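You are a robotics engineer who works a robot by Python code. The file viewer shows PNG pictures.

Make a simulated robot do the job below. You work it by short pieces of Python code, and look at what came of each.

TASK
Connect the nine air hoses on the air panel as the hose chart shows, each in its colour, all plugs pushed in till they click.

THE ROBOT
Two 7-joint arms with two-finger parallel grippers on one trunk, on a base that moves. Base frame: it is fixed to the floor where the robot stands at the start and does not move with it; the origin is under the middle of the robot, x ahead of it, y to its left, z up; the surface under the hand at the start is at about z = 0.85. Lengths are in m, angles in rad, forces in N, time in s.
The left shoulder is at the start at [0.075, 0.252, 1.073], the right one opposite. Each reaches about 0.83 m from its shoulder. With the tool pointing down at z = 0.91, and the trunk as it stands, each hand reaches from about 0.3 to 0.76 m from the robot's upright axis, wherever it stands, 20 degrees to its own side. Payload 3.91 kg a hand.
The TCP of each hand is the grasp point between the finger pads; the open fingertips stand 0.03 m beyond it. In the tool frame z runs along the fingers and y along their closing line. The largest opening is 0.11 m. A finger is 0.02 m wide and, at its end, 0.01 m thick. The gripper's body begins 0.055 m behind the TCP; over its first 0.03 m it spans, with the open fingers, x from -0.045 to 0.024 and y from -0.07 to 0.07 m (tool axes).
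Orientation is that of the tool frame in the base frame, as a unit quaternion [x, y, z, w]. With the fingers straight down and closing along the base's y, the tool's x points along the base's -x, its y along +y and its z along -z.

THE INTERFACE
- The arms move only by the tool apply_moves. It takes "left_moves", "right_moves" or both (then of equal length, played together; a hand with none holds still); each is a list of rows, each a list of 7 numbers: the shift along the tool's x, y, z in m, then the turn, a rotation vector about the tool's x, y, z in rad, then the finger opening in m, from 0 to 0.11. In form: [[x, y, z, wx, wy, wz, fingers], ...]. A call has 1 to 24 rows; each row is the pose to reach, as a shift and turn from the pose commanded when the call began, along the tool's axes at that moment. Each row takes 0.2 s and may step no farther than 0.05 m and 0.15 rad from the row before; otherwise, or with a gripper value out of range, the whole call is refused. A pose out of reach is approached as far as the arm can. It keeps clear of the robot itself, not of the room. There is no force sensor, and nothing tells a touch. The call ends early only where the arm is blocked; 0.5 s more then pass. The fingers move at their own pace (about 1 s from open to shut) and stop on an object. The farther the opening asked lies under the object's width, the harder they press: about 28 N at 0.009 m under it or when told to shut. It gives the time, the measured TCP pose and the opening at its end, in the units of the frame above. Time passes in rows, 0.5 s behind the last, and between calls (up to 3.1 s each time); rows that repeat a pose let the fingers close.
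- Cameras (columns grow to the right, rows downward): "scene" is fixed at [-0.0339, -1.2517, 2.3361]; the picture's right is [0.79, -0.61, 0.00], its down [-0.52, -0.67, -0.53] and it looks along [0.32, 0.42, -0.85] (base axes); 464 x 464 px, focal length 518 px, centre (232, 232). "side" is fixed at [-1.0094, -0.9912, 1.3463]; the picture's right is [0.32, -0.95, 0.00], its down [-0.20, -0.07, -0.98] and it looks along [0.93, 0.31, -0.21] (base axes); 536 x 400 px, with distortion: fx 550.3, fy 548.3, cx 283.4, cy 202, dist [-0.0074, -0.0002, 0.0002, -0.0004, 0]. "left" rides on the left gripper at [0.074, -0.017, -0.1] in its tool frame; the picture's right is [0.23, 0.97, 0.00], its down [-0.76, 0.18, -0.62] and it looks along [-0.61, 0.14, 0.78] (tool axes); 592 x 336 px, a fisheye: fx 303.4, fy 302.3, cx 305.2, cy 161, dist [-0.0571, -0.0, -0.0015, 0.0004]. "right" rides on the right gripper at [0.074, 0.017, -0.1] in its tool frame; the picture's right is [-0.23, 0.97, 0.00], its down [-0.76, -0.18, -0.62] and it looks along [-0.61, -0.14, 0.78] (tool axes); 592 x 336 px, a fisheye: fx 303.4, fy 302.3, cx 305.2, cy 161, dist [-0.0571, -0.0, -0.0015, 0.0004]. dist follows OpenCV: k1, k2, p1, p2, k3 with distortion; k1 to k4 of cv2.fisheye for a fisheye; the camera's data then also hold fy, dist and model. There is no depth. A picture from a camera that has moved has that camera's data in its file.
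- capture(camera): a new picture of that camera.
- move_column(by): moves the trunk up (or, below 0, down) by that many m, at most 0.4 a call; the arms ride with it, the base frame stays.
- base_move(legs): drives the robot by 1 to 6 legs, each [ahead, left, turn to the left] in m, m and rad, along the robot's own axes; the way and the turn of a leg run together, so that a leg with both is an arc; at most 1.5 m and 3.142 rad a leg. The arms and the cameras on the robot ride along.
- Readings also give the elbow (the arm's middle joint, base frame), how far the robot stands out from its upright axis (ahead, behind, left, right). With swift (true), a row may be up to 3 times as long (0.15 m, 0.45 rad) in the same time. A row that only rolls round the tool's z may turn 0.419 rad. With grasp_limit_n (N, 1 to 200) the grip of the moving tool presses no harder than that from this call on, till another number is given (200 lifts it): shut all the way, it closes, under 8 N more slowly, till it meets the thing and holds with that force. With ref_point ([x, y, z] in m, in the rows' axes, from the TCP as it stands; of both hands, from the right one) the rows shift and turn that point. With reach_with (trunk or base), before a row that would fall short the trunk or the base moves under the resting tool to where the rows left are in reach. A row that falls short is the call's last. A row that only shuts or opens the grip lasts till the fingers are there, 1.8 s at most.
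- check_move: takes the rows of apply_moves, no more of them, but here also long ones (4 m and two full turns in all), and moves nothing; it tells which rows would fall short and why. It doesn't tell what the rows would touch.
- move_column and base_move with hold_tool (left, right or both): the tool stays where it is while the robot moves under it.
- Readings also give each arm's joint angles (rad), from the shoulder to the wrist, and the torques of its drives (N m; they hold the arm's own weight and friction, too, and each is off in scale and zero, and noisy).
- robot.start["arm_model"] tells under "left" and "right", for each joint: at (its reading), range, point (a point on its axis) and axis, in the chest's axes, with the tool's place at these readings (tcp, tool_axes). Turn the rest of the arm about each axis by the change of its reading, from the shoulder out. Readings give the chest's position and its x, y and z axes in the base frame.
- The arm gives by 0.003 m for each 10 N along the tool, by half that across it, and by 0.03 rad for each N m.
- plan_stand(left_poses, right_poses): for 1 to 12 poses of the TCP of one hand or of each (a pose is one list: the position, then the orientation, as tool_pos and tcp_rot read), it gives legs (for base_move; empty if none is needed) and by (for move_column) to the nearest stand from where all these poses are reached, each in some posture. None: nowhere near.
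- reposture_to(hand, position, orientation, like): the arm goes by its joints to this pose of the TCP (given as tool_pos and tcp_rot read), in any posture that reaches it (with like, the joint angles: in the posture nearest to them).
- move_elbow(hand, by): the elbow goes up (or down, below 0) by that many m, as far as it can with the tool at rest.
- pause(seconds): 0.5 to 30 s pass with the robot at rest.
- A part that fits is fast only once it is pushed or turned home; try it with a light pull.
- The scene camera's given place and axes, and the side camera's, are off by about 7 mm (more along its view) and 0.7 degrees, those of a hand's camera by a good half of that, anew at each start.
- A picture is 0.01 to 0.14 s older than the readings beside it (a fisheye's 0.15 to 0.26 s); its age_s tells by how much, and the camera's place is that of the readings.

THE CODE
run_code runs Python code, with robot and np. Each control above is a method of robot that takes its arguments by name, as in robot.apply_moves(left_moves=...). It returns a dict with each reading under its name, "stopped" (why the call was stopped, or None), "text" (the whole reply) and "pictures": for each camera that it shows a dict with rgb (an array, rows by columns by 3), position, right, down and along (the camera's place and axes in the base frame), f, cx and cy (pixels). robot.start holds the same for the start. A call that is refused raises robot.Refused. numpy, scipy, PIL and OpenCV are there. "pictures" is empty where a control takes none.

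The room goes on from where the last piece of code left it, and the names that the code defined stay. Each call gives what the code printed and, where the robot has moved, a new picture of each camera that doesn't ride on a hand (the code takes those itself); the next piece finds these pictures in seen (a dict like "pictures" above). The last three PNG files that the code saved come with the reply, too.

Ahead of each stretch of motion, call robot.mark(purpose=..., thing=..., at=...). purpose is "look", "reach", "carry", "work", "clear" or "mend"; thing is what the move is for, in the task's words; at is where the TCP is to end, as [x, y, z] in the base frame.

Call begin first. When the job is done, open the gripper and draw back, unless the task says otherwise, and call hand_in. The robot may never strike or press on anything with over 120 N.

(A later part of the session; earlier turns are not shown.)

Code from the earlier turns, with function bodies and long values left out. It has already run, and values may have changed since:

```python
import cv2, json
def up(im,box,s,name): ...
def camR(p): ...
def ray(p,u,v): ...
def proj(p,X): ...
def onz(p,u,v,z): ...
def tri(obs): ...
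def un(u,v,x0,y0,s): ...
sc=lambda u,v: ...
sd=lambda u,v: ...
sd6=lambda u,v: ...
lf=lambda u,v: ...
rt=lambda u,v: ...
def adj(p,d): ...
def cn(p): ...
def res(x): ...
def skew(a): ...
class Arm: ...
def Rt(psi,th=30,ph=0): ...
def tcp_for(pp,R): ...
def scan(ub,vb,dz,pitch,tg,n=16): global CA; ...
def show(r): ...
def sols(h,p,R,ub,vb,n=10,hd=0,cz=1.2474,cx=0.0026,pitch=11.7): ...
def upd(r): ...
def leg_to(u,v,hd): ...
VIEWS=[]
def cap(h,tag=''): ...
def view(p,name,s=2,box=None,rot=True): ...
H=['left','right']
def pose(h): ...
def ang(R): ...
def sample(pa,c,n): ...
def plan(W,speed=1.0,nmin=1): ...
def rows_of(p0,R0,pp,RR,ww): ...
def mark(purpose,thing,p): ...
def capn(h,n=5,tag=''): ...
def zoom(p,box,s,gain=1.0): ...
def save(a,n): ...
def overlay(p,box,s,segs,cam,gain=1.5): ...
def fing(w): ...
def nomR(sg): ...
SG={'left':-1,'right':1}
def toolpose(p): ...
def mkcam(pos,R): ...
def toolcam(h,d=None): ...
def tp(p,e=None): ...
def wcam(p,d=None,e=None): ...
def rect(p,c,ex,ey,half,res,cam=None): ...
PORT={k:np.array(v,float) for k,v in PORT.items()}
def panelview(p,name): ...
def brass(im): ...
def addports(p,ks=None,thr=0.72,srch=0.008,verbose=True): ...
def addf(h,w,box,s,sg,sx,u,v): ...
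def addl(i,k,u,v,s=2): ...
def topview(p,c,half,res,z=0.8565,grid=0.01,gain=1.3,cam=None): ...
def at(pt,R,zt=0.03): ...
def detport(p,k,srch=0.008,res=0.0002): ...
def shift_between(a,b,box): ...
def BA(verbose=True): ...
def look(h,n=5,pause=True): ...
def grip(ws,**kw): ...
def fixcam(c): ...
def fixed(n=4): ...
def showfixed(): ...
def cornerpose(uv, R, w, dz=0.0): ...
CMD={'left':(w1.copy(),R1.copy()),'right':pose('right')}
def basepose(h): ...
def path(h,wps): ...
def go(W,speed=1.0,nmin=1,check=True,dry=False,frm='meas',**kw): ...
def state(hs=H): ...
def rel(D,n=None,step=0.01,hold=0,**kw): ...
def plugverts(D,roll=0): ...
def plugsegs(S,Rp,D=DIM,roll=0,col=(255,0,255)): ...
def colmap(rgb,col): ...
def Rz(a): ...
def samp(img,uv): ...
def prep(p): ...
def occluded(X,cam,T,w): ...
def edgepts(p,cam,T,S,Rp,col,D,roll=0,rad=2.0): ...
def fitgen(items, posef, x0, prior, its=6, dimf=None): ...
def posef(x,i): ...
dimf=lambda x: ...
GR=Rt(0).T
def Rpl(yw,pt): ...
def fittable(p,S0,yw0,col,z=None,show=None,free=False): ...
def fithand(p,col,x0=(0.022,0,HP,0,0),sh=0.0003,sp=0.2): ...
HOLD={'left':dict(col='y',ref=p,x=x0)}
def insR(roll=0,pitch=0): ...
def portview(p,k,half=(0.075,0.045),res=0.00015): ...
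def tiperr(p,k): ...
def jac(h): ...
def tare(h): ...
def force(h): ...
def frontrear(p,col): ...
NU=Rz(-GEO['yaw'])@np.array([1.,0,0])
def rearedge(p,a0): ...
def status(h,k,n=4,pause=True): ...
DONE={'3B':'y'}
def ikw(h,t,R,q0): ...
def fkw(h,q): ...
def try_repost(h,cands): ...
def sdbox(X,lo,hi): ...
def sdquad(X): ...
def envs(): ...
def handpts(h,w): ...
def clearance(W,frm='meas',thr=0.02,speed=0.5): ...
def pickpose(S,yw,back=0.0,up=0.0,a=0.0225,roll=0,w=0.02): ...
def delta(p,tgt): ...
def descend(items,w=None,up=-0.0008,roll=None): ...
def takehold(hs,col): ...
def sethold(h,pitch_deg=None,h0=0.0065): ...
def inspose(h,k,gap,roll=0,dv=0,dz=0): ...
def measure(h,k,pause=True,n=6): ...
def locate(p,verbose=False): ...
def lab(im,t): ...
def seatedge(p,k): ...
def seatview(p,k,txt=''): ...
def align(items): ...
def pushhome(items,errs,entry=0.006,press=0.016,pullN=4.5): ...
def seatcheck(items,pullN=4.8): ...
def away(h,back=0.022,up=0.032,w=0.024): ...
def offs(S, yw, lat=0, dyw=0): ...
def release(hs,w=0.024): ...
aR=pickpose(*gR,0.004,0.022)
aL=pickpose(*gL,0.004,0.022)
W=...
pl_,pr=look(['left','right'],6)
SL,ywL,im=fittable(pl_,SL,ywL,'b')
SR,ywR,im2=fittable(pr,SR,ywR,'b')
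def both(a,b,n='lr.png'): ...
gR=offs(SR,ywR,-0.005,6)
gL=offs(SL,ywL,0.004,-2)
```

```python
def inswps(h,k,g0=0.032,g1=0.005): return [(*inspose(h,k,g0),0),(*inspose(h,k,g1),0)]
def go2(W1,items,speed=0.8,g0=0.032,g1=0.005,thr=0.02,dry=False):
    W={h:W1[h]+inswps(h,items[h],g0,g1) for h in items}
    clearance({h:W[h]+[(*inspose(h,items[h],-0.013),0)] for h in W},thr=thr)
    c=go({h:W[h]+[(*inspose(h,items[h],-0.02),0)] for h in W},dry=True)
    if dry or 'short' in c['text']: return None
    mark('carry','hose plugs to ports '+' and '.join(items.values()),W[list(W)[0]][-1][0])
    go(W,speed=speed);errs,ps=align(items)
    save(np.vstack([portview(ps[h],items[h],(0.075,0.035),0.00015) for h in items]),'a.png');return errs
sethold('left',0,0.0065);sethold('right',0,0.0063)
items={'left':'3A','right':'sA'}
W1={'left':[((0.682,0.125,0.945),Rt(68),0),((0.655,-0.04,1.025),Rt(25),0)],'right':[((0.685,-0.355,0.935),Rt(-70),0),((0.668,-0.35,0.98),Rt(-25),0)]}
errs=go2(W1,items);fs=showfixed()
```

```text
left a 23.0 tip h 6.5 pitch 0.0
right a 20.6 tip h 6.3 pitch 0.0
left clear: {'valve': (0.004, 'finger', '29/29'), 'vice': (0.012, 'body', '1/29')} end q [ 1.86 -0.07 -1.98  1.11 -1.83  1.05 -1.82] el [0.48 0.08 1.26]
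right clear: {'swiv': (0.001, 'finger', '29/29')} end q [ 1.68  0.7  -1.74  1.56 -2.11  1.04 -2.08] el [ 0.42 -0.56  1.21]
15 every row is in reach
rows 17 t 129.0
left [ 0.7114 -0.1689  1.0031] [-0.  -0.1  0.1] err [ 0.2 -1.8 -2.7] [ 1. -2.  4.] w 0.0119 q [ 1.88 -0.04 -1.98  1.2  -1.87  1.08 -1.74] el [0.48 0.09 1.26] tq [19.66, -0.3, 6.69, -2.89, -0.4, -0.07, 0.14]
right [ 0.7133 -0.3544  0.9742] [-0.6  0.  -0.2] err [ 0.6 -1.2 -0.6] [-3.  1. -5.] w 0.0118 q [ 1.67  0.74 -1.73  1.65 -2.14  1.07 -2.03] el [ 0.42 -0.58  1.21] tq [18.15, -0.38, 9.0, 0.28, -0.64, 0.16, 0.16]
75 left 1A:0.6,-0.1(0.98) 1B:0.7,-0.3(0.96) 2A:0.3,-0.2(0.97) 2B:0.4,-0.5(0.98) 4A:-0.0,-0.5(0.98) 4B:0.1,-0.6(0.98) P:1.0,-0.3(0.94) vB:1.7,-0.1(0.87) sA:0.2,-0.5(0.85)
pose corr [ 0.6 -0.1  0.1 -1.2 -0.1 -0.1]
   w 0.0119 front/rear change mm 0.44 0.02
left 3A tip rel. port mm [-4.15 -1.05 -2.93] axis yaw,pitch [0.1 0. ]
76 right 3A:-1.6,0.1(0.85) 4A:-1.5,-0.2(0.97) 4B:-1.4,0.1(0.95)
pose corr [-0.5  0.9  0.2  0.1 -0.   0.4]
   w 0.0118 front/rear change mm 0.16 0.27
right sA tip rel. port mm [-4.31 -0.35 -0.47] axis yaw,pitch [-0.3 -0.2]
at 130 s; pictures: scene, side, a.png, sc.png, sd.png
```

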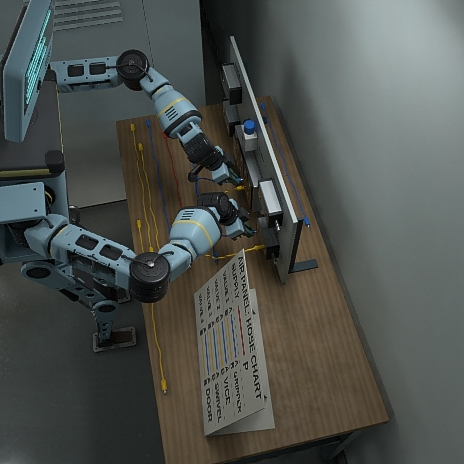

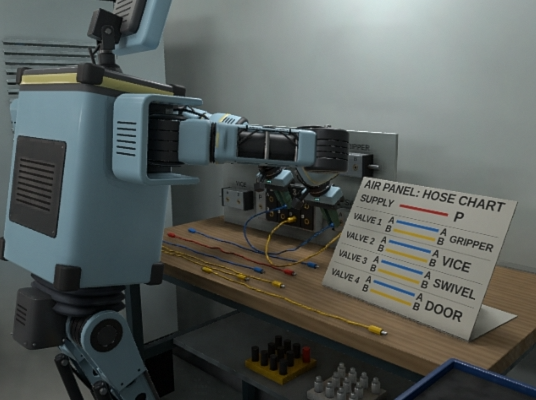

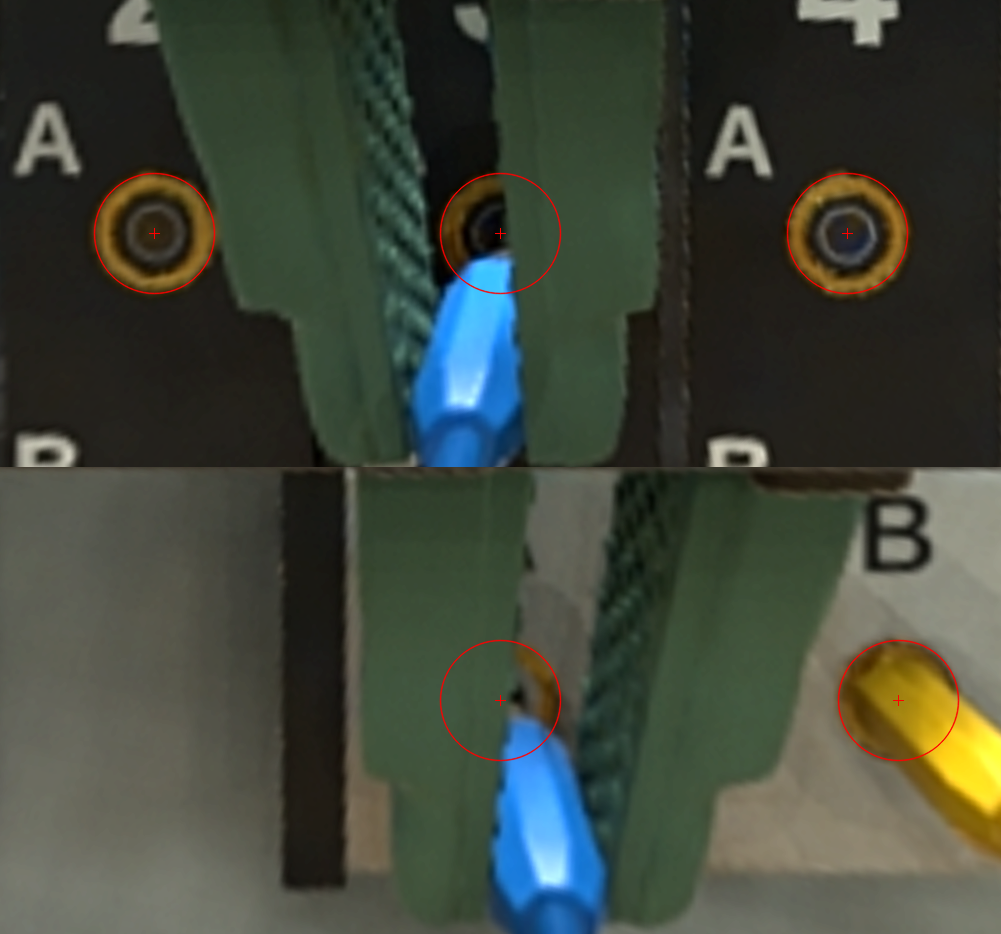

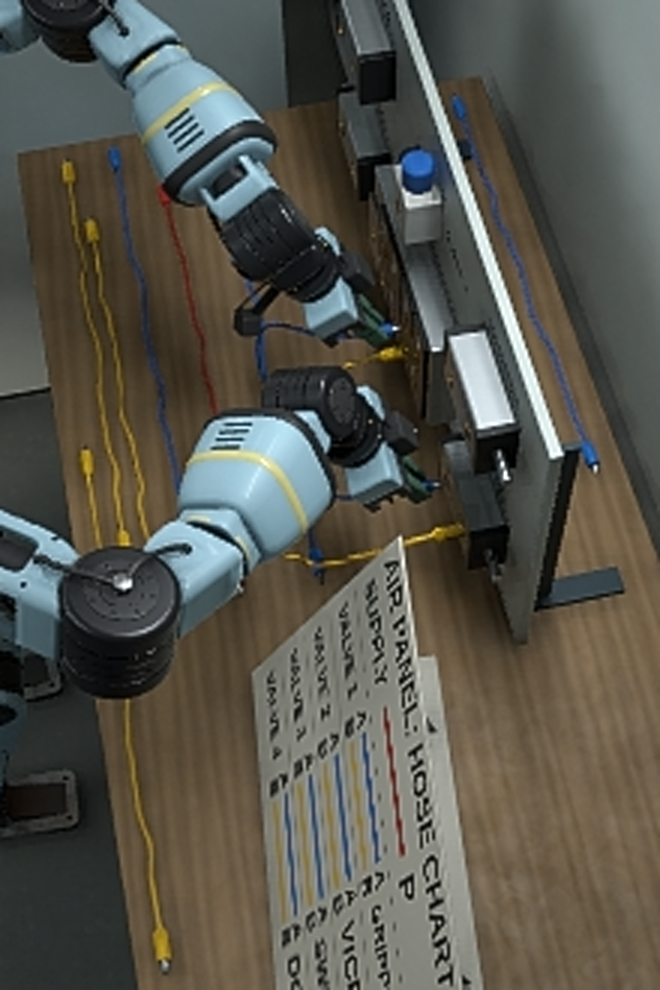

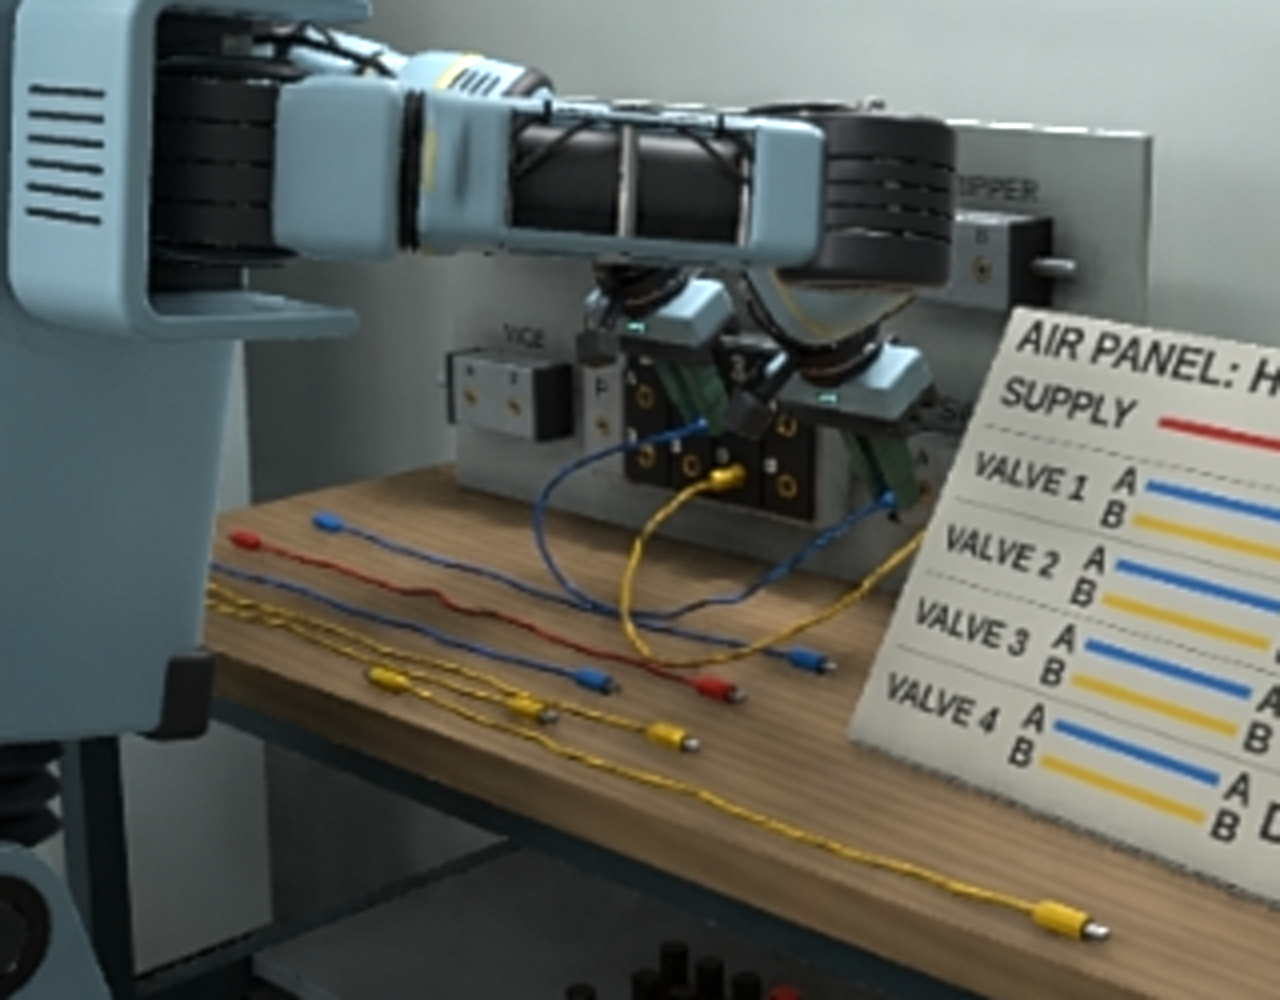

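```python
ok=pushhome(items,errs);print(ok)
```

```text
left moved mm [1.3 0.9 3.2] asked [2.2 0.8 2.3]
right moved mm [ 1.3 -0.3 -0.4] asked [2.3 0.3 0.4]
left [ 0.7128 -0.168   1.0062] [-0.  -0.1  0.1] err [-0.5 -1.8 -2. ] [ 1. -2.  4.] w 0.0119 q [ 1.88 -0.05 -1.98  1.2  -1.86  1.08 -1.75] el [0.48 0.09 1.27] tq [20.21, 0.0, 7.05, -3.19, -0.32, -0.11, 0.05]
right [ 0.7147 -0.3543  0.9736] [-0.7  0.2 -0.2] err [-0.4 -1.3 -1.5] [-3.  3. -7.] w 0.0118 q [ 1.67  0.74 -1.73  1.64 -2.14  1.07 -2.03] el [ 0.42 -0.58  1.21] tq [18.63, 0.06, 9.19, 0.27, -0.6, 0.1, 0.15]
77 left 1A:0.5,0.6(0.97) 1B:0.6,0.7(0.95) 2A:0.5,0.6(0.97) 2B:0.6,0.6(0.98) 4A:0.7,0.4(0.98) 4B:0.8,0.5(0.97) P:0.8,0.5(0.95) vB:1.1,0.5(0.86) sA:1.7,0.7(0.82)
pose corr [-0.2 -0.6 -0.4 -0.7  0.1 -0.5]
   w 0.0119 front/rear change mm 0.55 0.02
left 3A tip rel. port mm [-2.63 -1.42 -0.35] axis yaw,pitch [0.1 0. ]
78 right 4A:-0.3,-0.3(0.97) 4B:-0.4,-0.2(0.95)
pose corr [-0.1  0.2  0.2  0.1 -0.   0.1]
   w 0.0118 front/rear change mm 0.26 0.24
right sA tip rel. port mm [-2.87  0.24 -0.27] axis yaw,pitch [-0.4 -0.1]
left moved mm [6.5 0.3 1.5] asked [8.6 1.1 0.3]
right moved mm [7.6 1.2 2.4] asked [ 8.9 -0.2  0.2]
left [ 0.7193 -0.1677  1.0078] [-0.4  0.3 -0. ] err [-2.6 -2.6 -0.6] [-1.  5. -3.] w 0.0119 q [ 1.87 -0.05 -1.97  1.16 -1.85  1.07 -1.79] el [0.48 0.09 1.26] tq [20.93, 0.79, 6.62, -4.59, -1.06, -0.31, 0.15]
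right [ 0.7221 -0.353   0.976 ] [-0.5  0.3 -0. ] err [-1.8  0.2  0.7] [-0.  5. -5.] w 0.0118 q [ 1.67  0.72 -1.73  1.6  -2.12  1.06 -2.06] el [ 0.42 -0.57  1.21] tq [19.84, 0.27, 9.39, -0.78, -1.19, -0.19, 0.13]
left pushes with N [ 4.6 -0.3 -0.3]
left depth about 3.8
right pushes with N [ 4.9  0.  -1. ]
right depth about 4.7
left moved mm [ 8.4 -0.8 -0.5] asked [16.  -0.1  0. ]
right moved mm [ 7.   0.4 -0.9] asked [16.  -0.1  0. ]
left [ 0.7277 -0.1685  1.0073] [-0.2  0.9  0. ] err [-10.2  -3.3  -1.1] [ 0. 16.  0.] w 0.0119 q [ 1.85 -0.08 -1.96  1.07 -1.81  1.07 -1.86] el [0.48 0.08 1.25] tq [24.82, 2.62, 7.0, -6.9, -2.84, -1.67, 0.05]
right [ 0.7291 -0.3527  0.9751] [-0.7  1.3 -0.3] err [-10.8   0.7  -0.2] [-5. 23. -7.] w 0.0118 q [ 1.67  0.69 -1.72  1.54 -2.08  1.06 -2.1 ] el [ 0.42 -0.56  1.21] tq [24.31, -0.2, 11.84, -3.99, -2.9, -1.85, 0.12]
left pushes with N [17.4 -3.5  0.5]
left 3A tip rel. port mm [11.72 -0.05  0.26] axis yaw,pitch [ 0.1 -1. ]
   slip in fingers mm -0.08
right pushes with N [22.6  1.8 -4.4]
right sA tip rel. port mm [10.9   0.67  0.4 ] axis yaw,pitch [-0.3 -1.3]
   slip in fingers mm -0.27
NOT HOME {'left': np.float64(0.006728308662767028), 'right': np.float64(0.0066900111039008905)} {'left': (np.float64(0.011638948793520617), np.float64(17.367381761279134)), 'right': (np.float64(0.010629948456117796), np.float64(22.629571286868998))}
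False
at 133 s; pictures: scene, side, b.png
```

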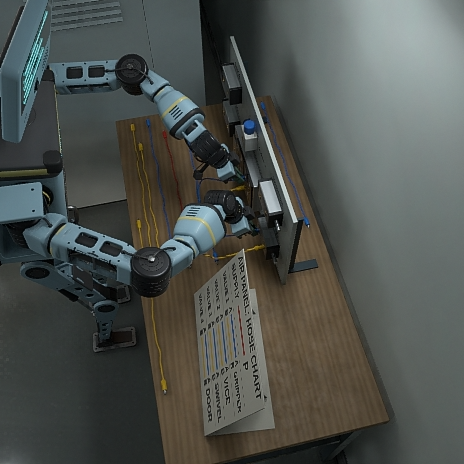

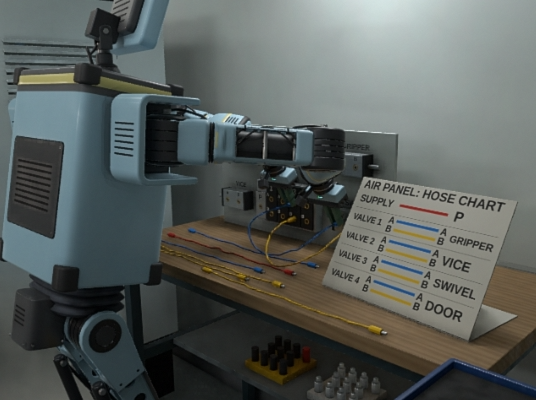

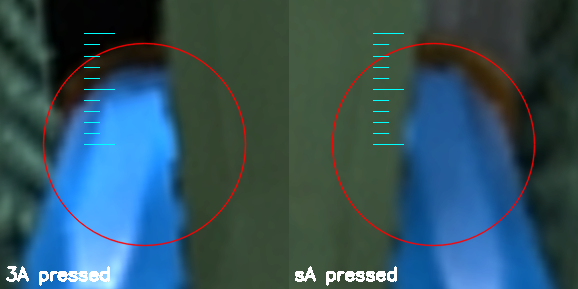

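```python
def seatprof(p,k):
    cam=wcam(p);t,R=tp(p);sg=-SG[p['cam']];ex=(R@GR)[:,1];ex=ex-NU*(ex@NU);ex/=np.linalg.norm(ex);ez=np.cross(NU,ex);ez*=np.sign(ez[2])
    zz=np.arange(0.004,0.0115,0.0005);X=PORT[k]+zz[:,None,None]*ez+(np.linspace(0.0005,0.002,4)*sg)[None,:,None]*ex
    L=samp(prep(p),proj(cam,X.reshape(-1,3)).reshape(len(zz),4,2)).mean(1);print(p['id'],k);print(' z',(zz*1e3).round(1));print(L.T.round().astype(int))
n=len(VIEWS)
for i,k in[(32,'3B'),(n-2,'3A'),(67,'sB'),(n-1,'sA')]: seatprof(VIEWS[i],k)
both(VIEWS[n-2],VIEWS[n-1])
```

```text
32 3B
 z [ 4.   4.5  5.   5.5  6.   6.5  7.   7.5  8.   8.5  9.   9.5 10.  10.5 11. ]
[[70 69 66 62 57 48 37 34 34 25 15  7  4  4  4]
 [56 55 53 50 46 36 25 21 21 14  7  3  2  3  3]
 [ 2  3  3  3  4  2 -1  1  4  2  0  0  0  1  1]]
79 3A
 z [ 4.   4.5  5.   5.5  6.   6.5  7.   7.5  8.   8.5  9.   9.5 10.  10.5 11. ]
[[ 28  24  17  17  19  19  14  12  15  16  13   6   2   2   2]
 [ 81  69  56  48  41  33  19  11  12  12  10   3   1   2   2]
 [140 121  99  83  68  51  27  11   6   5   4   0   0   1   2]]
67 sB
 z [ 4.   4.5  5.   5.5  6.   6.5  7.   7.5  8.   8.5  9.   9.5 10.  10.5 11. ]
[[70 69 67 64 59 49 38 37 41 39 33 32 31 32 32]
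 [56 54 53 50 46 37 26 24 28 28 26 28 30 31 32]
 [ 7  7  7  7  8  5  0  1  8 10 12 18 22 25 26]]
80 sA
 z [ 4.   4.5  5.   5.5  6.   6.5  7.   7.5  8.   8.5  9.   9.5 10.  10.5 11. ]
[[19 19 19 20 23 24 22 22 24 27 33 35 34 34 36]
 [52 51 49 47 44 36 26 21 20 22 28 33 33 36 39]
 [87 85 82 78 69 52 31 15  8  9 17 25 30 35 39]]
at 133 s; pictures: lr.png
```

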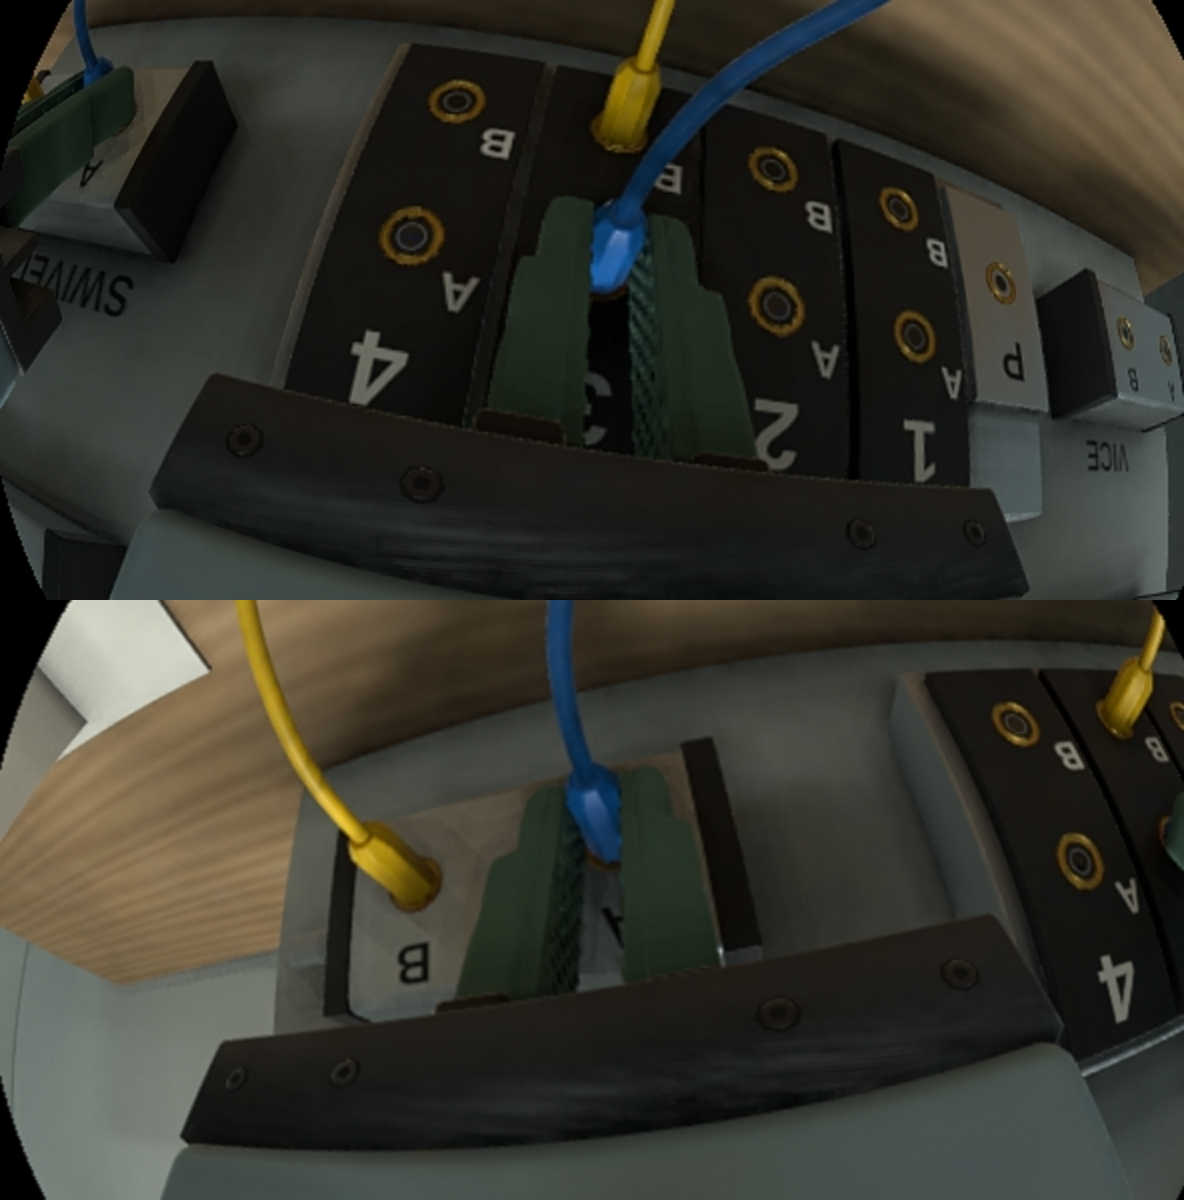

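```python
def seatcheck(items,pullN=4.8,pause=True):
    hs=list(items);nm=' and '.join(items.values())
    if pause: upd(robot.pause(seconds=0.5))
    R1={h:status(h,items[h],pause=False) for h in hs};E1={h:seatedge(R1[h][0],items[h]) for h in hs}
    dep=lambda R:R[1][0]+R[3]+R[1][2]/0.52
    if any(dep(R1[h])<0.0108 or R1[h][2][0]<13 or E1[h]<0.0062 for h in hs):
        save(np.hstack([seatview(R1[h][0],items[h],'pressed') for h in hs]),'b.png');print('NOT HOME',E1,{h:(dep(R1[h]),R1[h][2][0]) for h in hs});return False
    mark('work','light pull on the plug in port '+nm,pose(hs[0])[0])
    rel({h:(-NU*min(0.0125,(R1[h][2][0]+pullN)/2100),) for h in hs},n=3)
    F={h:force(h)[0] for h in hs};more={h:(-NU*min(0.002,(F[h]+pullN)/2300),) for h in hs if F[h]>-2.8}
    if more: rel(more,n=1)
    upd(robot.pause(seconds=0.5));R2={h:status(h,items[h],pause=False) for h in hs};E2={h:seatedge(R2[h][0],items[h]) for h in hs}
    save(np.hstack([seatview(R[h][0],items[h],'%.0fN'%R[h][2][0]) for h in hs for R in(R1,R2)]),'b.png');ok=True
    for h in hs:
        d1=dep(R1[h]);d2=dep(R2[h]);print('>>',h,items[h],'depth',round(d1*1e3,2),round(d2*1e3,2),'edge',round(E1[h]*1e3,2),round(E2[h]*1e3,2),'forces',R1[h][2][0].round(1),R2[h][2][0].round(1))
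        if d1-d2<0.0012: DONE[items[h]]=HOLD[h]['col']
        else: ok=False
    return ok
print(seatcheck(items,pause=False))
```

```text
left pushes with N [17.4 -3.5  0.5]
left 3A tip rel. port mm [11.72 -0.05  0.26] axis yaw,pitch [ 0.1 -1. ]
   slip in fingers mm -0.07
right pushes with N [22.6  1.8 -4.4]
right sA tip rel. port mm [10.9   0.67  0.41] axis yaw,pitch [-0.3 -1.3]
   slip in fingers mm -0.29
NOT HOME {'left': np.float64(0.00462303548570953), 'right': np.float64(0.006697783633436781)} {'left': (np.float64(0.012152173144832957), np.float64(17.367381761279134)), 'right': (np.float64(0.011397351473323849), np.float64(22.629571286868998))}
False
at 133 s; pictures: b.png
```

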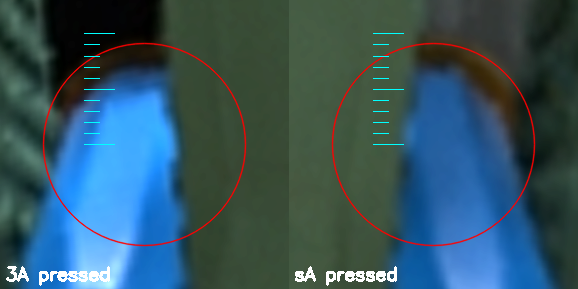

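```python
def seatedge(p,k,col=None):
    cam=wcam(p);t,R=tp(p);sg=-SG[p['cam']];ex=(R@GR)[:,1];ex=ex-NU*(ex@NU);ex/=np.linalg.norm(ex);ez=np.cross(NU,ex);ez*=np.sign(ez[2])
    zz=np.linspace(0.003,0.0085,56);X=PORT[k]+zz[:,None,None]*ez+(np.linspace(0.0,0.002,5)*sg)[None,:,None]*ex
    L=samp(prep(p),proj(cam,X.reshape(-1,3)).reshape(56,5,2)).mean(1);col=col or HOLD[p['cam']]['col']
    ch={'y':L[:,1]+L[:,0],'b':L[:,2]+L[:,1],'r':2*L[:,0]-L[:,1]}[col];g=-np.gradient(ch);gl=g/np.sqrt(np.clip(ch,5,None));gl[:8]=0;gl[48:]=0;i=np.argmax(gl);sl=slice(max(0,i-7),i+8);ww=np.clip(g[sl]-0.6*g[i],0,None);return (zz[sl]*ww).sum()/ww.sum()
print([round(seatedge(VIEWS[i],k,c)*1e3,2) for i,k,c in[(32,'3B','y'),(67,'sB','y'),(65,'sB','y'),(79,'3A','b'),(80,'sA','b')]])
print(seatcheck(items,pause=False))
```

```text
[np.float64(6.46), np.float64(6.54), np.float64(5.51), np.float64(6.77), np.float64(6.7)]
left pushes with N [17.4 -3.5  0.5]
left 3A tip rel. port mm [11.72 -0.05  0.26] axis yaw,pitch [ 0.1 -1. ]
   slip in fingers mm -0.07
right pushes with N [22.6  1.8 -4.4]
right sA tip rel. port mm [10.9   0.67  0.4 ] axis yaw,pitch [-0.3 -1.3]
   slip in fingers mm -0.28
left moved mm [-0.4  0.1 -0.5] asked [-10.6   0.1  -0. ]
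right moved mm [-1.4  0.4  0.4] asked [-12.5   0.1  -0. ]
left [ 0.7274 -0.1684  1.0069] [-0.3  0.2 -0. ] err [-0.  -3.3 -1.5] [-1.  4. -0.] w 0.0119 q [ 1.86 -0.06 -1.96  1.12 -1.84  1.07 -1.81] el [0.48 0.08 1.26] tq [20.84, 0.87, 6.6, -3.03, -0.8, -0.4, 0.11]
right [ 0.7277 -0.3522  0.9755] [-0.6  0.1 -0.2] err [0.3 1.  0.2] [-3.  3. -6.] w 0.0118 q [ 1.67  0.71 -1.72  1.58 -2.12  1.06 -2.07] el [ 0.42 -0.57  1.21] tq [18.42, 0.64, 8.53, 0.13, -0.75, -0.24, 0.16]
left pushes with N [ 2.6 -0.4 -0.1]
right pushes with N [ 3.2  0.6 -2.4]
left moved mm [0.9 1.2 0.2] asked [-2.  0. -0.]
right moved mm [-0.3 -0.1 -0.2] asked [-2.  0. -0.]
left [ 0.7282 -0.1673  1.0071] [-0.3  0.  -0.1] err [ 2.9 -2.1 -1.3] [-2.  1. -1.] w 0.0119 q [ 1.86 -0.06 -1.97  1.13 -1.85  1.07 -1.81] el [0.48 0.08 1.26] tq [20.22, 0.48, 6.03, -2.1, -0.3, 0.16, 0.14]
right [ 0.7274 -0.3523  0.9753] [-0.4 -0.2 -0. ] err [ 2.   0.9 -0. ] [-1. -3. -3.] w 0.0118 q [ 1.67  0.72 -1.72  1.59 -2.13  1.06 -2.06] el [ 0.42 -0.57  1.21] tq [16.96, 1.1, 7.62, 1.25, -0.04, 0.63, 0.21]
left pushes with N [-1.4  1.1 -1.8]
left 3A tip rel. port mm [11.71  0.01  0.33] axis yaw,pitch [-0.   0.1]
   slip in fingers mm -0.02
right pushes with N [-4.5 -1.  -1.5]
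right sA tip rel. port mm [10.75  0.83  0.28] axis yaw,pitch [-0.2  0.3]
   slip in fingers mm -0.15
>> left 3A depth 12.15 12.33 edge 6.78 6.49 forces 17.4 -1.4
>> right sA depth 11.4 11.14 edge 6.75 6.42 forces 22.6 -4.5
True
at 135 s; pictures: scene, side, b.png
```

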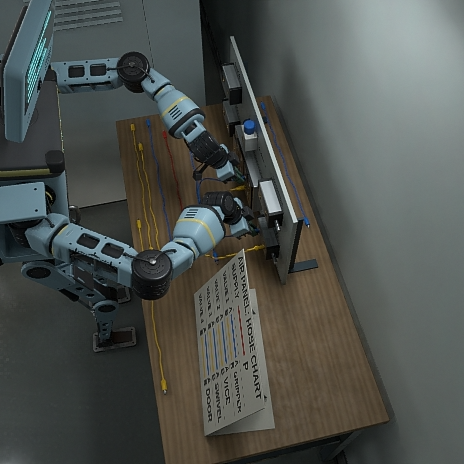

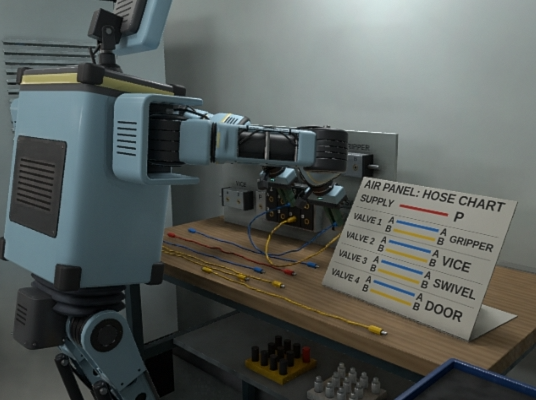

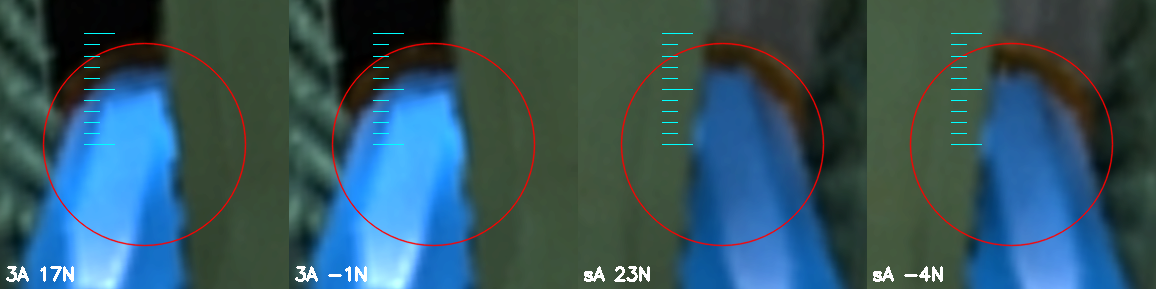

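```python
rel({'left':(-NU*0.0016,)},n=1);R3=status('left','3A');print(seatedge(R3[0],'3A'));force('right')
fs=fixed(6);save(topview(fs[0],(0.6,-0.22),(0.6,0.26),0.001,grid=0.05,cam=fs[0]),'a.png')
```

```text
left moved mm [-0.2  0.1 -0.2] asked [-1.6  0.  -0. ]
left [ 0.7281 -0.1671  1.0069] [-0.4 -0.5 -0.2] err [ 4.3 -2.  -1.5] [-4. -8. -2.] w 0.0119 q [ 1.87 -0.06 -1.97  1.14 -1.85  1.06 -1.8 ] el [0.48 0.09 1.26] tq [18.33, 0.75, 5.57, -1.06, 0.33, 0.62, 0.18]
left pushes with N [-5.9  2.4  0.7]
left 3A tip rel. port mm [11.74  0.02  0.3 ] axis yaw,pitch [-0.   0.2]
   slip in fingers mm -0.03
0.0064893190260340945
right pushes with N [-3.6 -1.3 -1.9]
at 136 s; pictures: scene, side, a.png
```

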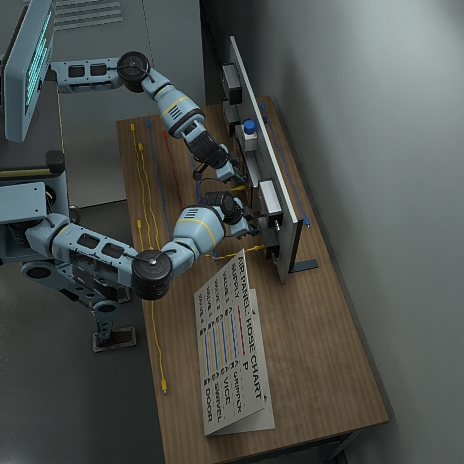

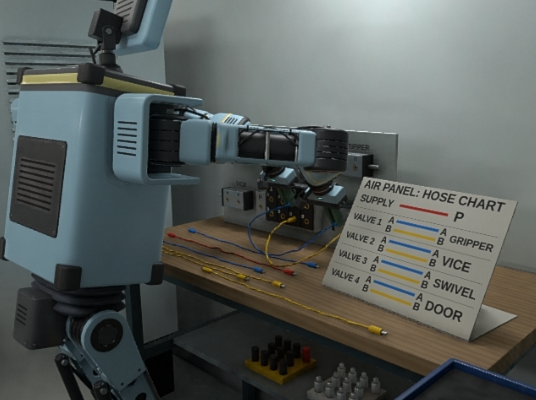

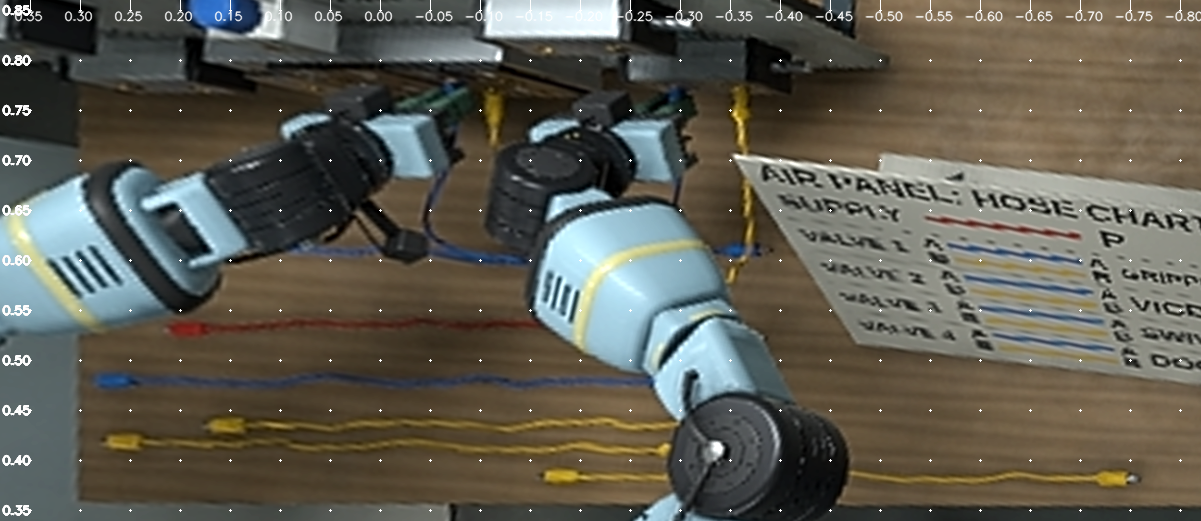

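```python
def pregrasp(SL,ywL,SR,ywR,col,W0=None,w=0.024,thing='hose plugs',speed=1.0,gL=None,gR=None,hs=H,dry=False):
    G={'left':gL or (SL,ywL),'right':gR or (SR,ywR)};W={};Wc={}
    for h in hs:
        a=pickpose(*G[h],0.004,0.022);W[h]=(W0[h] if W0 else [])+[(a[0]+[0,0,0.055]-0.015*(a[1]@GR)[:,0],a[1],w),(*a,w)];Wc[h]=W[h]+[(*pickpose(*G[h]),w)]
    clearance(Wc);c=go(Wc,dry=True)
    if dry or 'short' in c['text']: return
    mark('reach',thing,W[hs[0]][-1][0]);go(W,speed=speed)
    return lookplugs(dict(left=(SL,ywL),right=(SR,ywR)),col,hs)
def lookplugs(G,col,hs=H):
    ps=dict(zip(hs,look(list(hs),6)));out={};ims=[];tv=[]
    for h in hs:
        addports(ps[h],thr=0.85,srch=0.004,verbose=False);locate(ps[h]);S,yw,im=fittable(ps[h],*G[h],col);out[h]=(ps[h],S,yw);ims.append(im)
        d=np.array([np.cos(yw),np.sin(yw),0]);n_=np.array([-d[1],d[0],0]);c=S-d*0.022;c[2]=0.8525
        t_,A,B=rect(ps[h],c,-n_,-d,(0.04,0.03),0.00015);t_=np.clip(t_*1.3,0,255).astype(np.uint8)
        for mm in range(-35,40,5): x=int((0.04+mm*1e-3)/0.00015);cv2.line(t_,(x,195),(x,205),(255,255,255),1);cv2.putText(t_,str(-mm),(x-9,222),0,0.35,(255,255,255),1)
        tv.append(t_)
    a=np.hstack(ims);b=np.hstack(tv);b=cv2.resize(b,(a.shape[1],b.shape[0]));save(np.vstack([a,b]),'a.png')
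    save(np.vstack([zoom(ps[h],(0,0,592,280),2) for h in hs]),'lr.png');return out
mark('clear','plugs in valve 3 A and SWIVEL A',away('left')[0]);release(H)
W0={'left':[away('left',0.02,0.035),((0.60,-0.05,1.07),Rt(25),0.024),((0.48,0.09,1.01),Rt(70),0.024)],'right':[away('right',0.02,0.035),((0.60,-0.35,1.05),Rt(-20),0.024),((0.48,-0.36,1.01),Rt(-70),0.024)]}
out=pregrasp((0.439,0.168),np.radians(90),(0.439,-0.415),np.radians(-90),'y',W0,thing='plugs of the second yellow hose')
```

```text
left moved mm [-1.5 -0.4 -0.8] asked [ 2. -0.  0.]
right moved mm [-1.5 -0.7 -1.1] asked [ 2. -0.  0.]
left [ 0.7266 -0.1676  1.0062] [-0.3  0.3 -0.1] err [ 0.9 -2.4 -2.2] [-1.  6. -0.] w 0.0238 q [ 1.86 -0.06 -1.96  1.12 -1.84  1.07 -1.82] el [0.48 0.09 1.26] tq [19.61, 0.0, 6.46, -2.97, -0.37, -0.1, 0.08]
right [ 0.7259 -0.3531  0.9741] [-0.4  0.4 -0.4] err [-1.5  0.2 -1.2] [-7.  6. -2.] w 0.0237 q [ 1.67  0.71 -1.73  1.58 -2.12  1.06 -2.07] el [ 0.42 -0.57  1.21] tq [19.71, -0.12, 9.1, 0.37, -0.53, 0.08, 0.11]
left clear: {'valve': (0.012, 'finger', '1/36'), 'plug3A': (0.005, 'finger', '1/36')} end q [ 1.79  0.57 -2.29  2.13 -1.94  1.5   0.09] el [0.44 0.29 1.23]
right clear: {'swiv': (0.011, 'finger', '1/36'), 'plugsA': (0.005, 'finger', '1/36')} end q [ 1.41  0.76 -1.84  2.14 -2.13  1.82 -0.07] el [ 0.39 -0.58  1.14]
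18 every row is in reach
rows 18 t 140.6
left [0.4376 0.1354 0.9056] [90.1 -0.4 -0.4] err [-1.4  0.2  2.3] [ 7. -6.  2.] w 0.0238 q [ 1.8   0.6  -2.23  2.17 -1.91  1.56  0.08] el [0.43 0.3  1.23] tq [13.97, -1.09, 4.89, 0.58, -0.03, 0.46, 0.09]
right [ 0.4411 -0.383   0.9017] [-90.1  -0.    0.1] err [ 2.1 -0.8 -1.6] [-1. -1. -2.] w 0.0237 q [ 1.69  0.69 -2.1   2.18 -1.97  1.67  0.03] el [ 0.42 -0.56  1.21] tq [14.4, 0.38, 6.3, 1.78, -0.31, 0.68, 0.13]
no ports seen
left shoulder [0.4385 0.1659 0.8568] yaw 90.2 pitch 0.0 rms 0.44 113 | in hand mm [ 23.4  -0.4 -17.6] yaw 0.2
no ports seen
right shoulder [ 0.4395 -0.412   0.8568] yaw -90.0 pitch 0.0 rms 0.27 116 | in hand mm [ 22.8  -2.  -13.8] yaw 0.0
at 141 s; pictures: scene, side, a.png, lr.png
```

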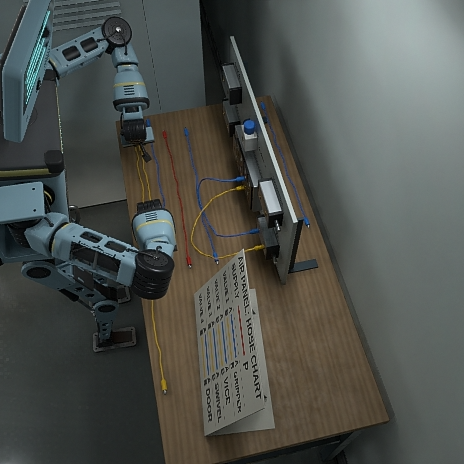

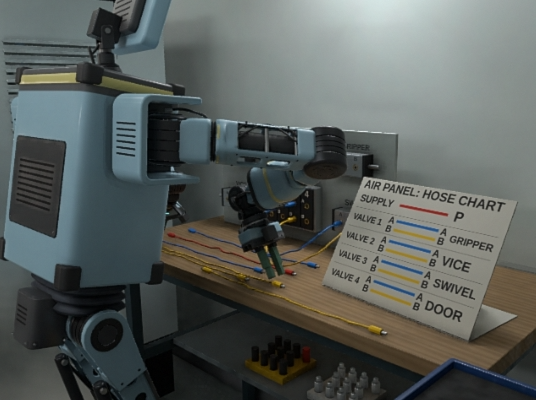

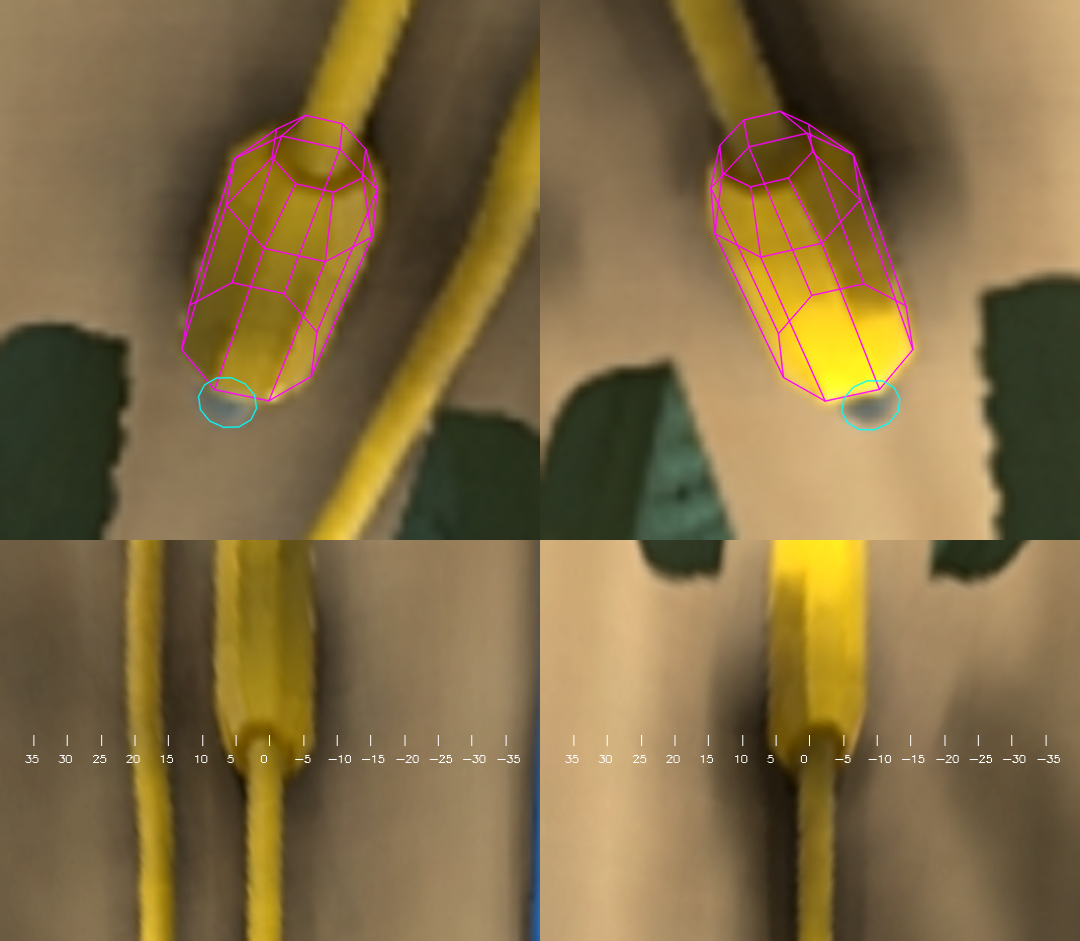

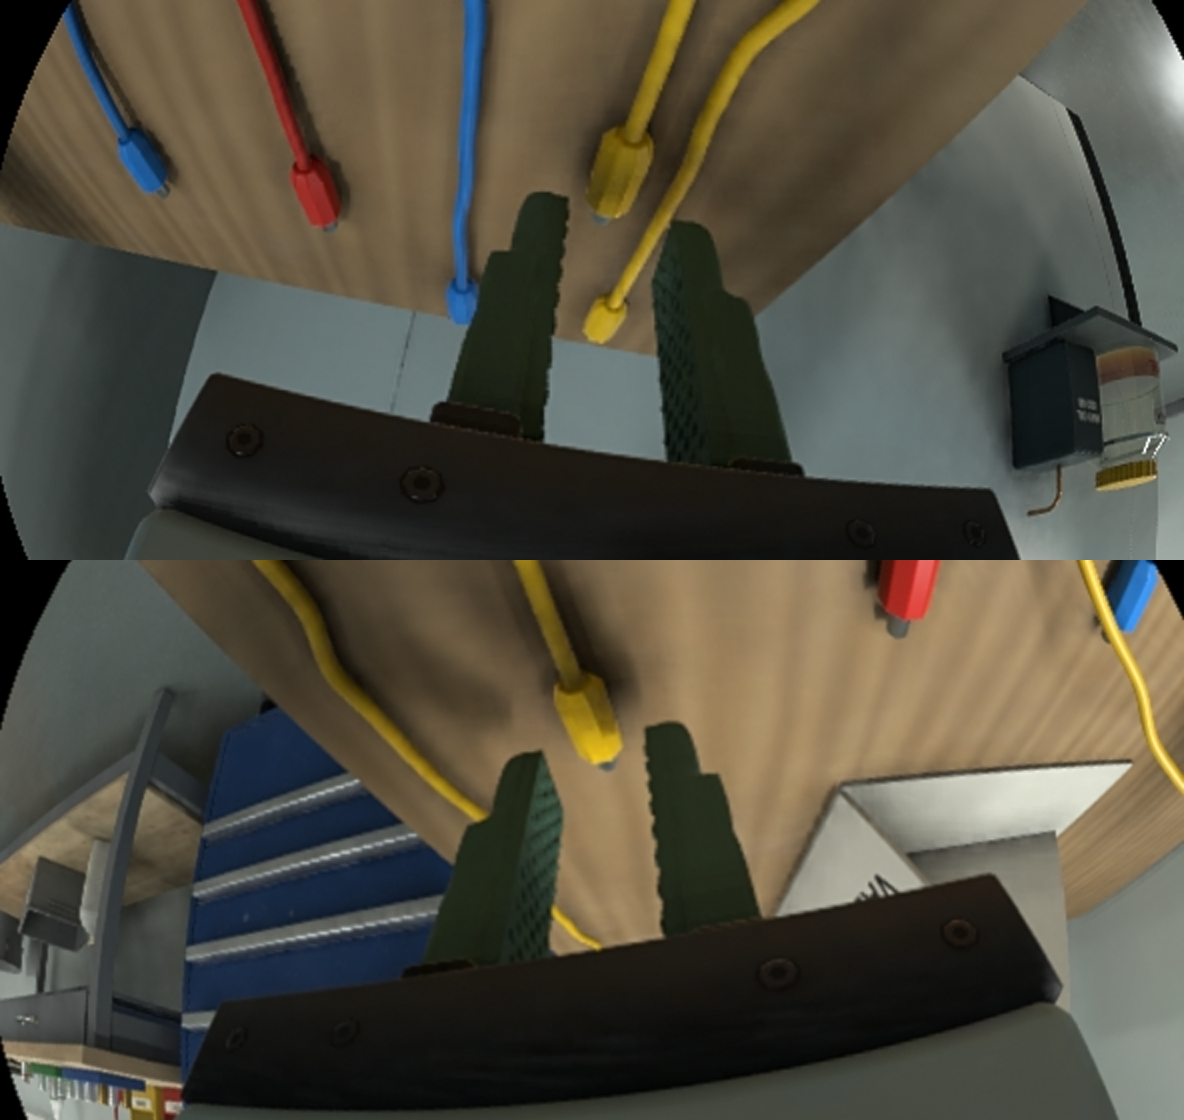

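```python
def descend2(out,G=None,side=None,w=0.022,up=-0.0009):
    # side: hand->lateral shift made just above hose height
    W={}
    for h,(p,S,yw) in out.items():
        tare(h);CMD[h]=tp(p);g=(G or {}).get(h,(S,yw));s=(side or {}).get(h,0);ww=w[h] if isinstance(w,dict) else w
        W[h]=[(*pickpose(*offs(*g,s*0.2),0.001,0.0065 if s else 0.010,w=0.012),ww),(*pickpose(*offs(*g,s),0,0.0055 if s else 0.005,w=0.012),ww),(*pickpose(*offs(*g,s),0,up,w=0.012),ww)]
    mark('reach','hose plugs',W[list(W)[0]][-1][0])
    go(W,frm='cmd',nmin=6 if side else 3,check=False)
    for h in out: force(h)
descend2(out,side={'left':-0.009})
ps=takehold(H,'y');state()
```

```text
rows 6 t 142.7
left [0.4479 0.1375 0.882 ] [90.2 -0.1 -0.1] err [0.3 0.4 1.6] [ 2. -2.  0.] w 0.0219 q [ 1.73  0.6  -2.2   2.1  -1.96  1.56  0.04] el [0.43 0.3  1.21] tq [13.16, -0.82, 5.28, 0.43, -0.36, -0.44, 0.18]
right [ 0.4392 -0.3822  0.8811] [-89.9   0.1   0.2] err [-0.3  1.   0.7] [ 2. -4.  1.] w 0.0216 q [ 1.66  0.66 -2.14  2.14 -2.    1.63  0.05] el [ 0.42 -0.56  1.19] tq [14.29, 0.2, 5.98, 1.99, -0.3, 0.68, 0.07]
left pushes with N [ 1.6 -1.6 -5.8]
right pushes with N [ 0.2 -0.3 -2.1]
grip {'left': 0.0119, 'right': 0.012} None
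left pushes with N [ 1.4  1.9 -5.9]
left in hand: shoulder mm [21.63  0.36  7.06] yaw,pitch [1.1 1.7] +- [0.55 0.17 0.27] [0.5 0.6] tip [33.62  0.59  7.41] rms 0.34 71
   corner z 0.8493 front,rear 23.23 -6.73 len 29.96 pitch deg 0.1
right pushes with N [-0.2  0.  -0.1]
right in hand: shoulder mm [23.83 -0.29  6.85] yaw,pitch [-0.8  1.2] +- [0.49 0.15 0.29] [0.4 0.7] tip [35.83 -0.46  7.11] rms 0.21 66
   corner z 0.8499 front,rear 24.87 -4.44 len 29.31 pitch deg -0.6
left [0.4472 0.1368 0.8807] [90.2 -0.  -0. ] err [-0.3 -0.2  0.3] [ 1. -0. -1.] w 0.0119 q [ 1.73  0.6  -2.2   2.1  -1.95  1.56  0.04] el [0.43 0.3  1.21] tq [13.31, 0.58, 4.19, -0.06, -0.24, 0.15, 0.08]
right [ 0.439  -0.3824  0.8809] [-89.9   0.1   0.2] err [-0.5  0.8  0.5] [ 2. -4.  1.] w 0.012 q [ 1.66  0.67 -2.14  2.14 -2.    1.63  0.05] el [ 0.43 -0.56  1.19] tq [14.83, 0.3, 6.34, 2.17, -0.18, 0.83, 0.15]
at 144 s; pictures: scene, side, a.png
```

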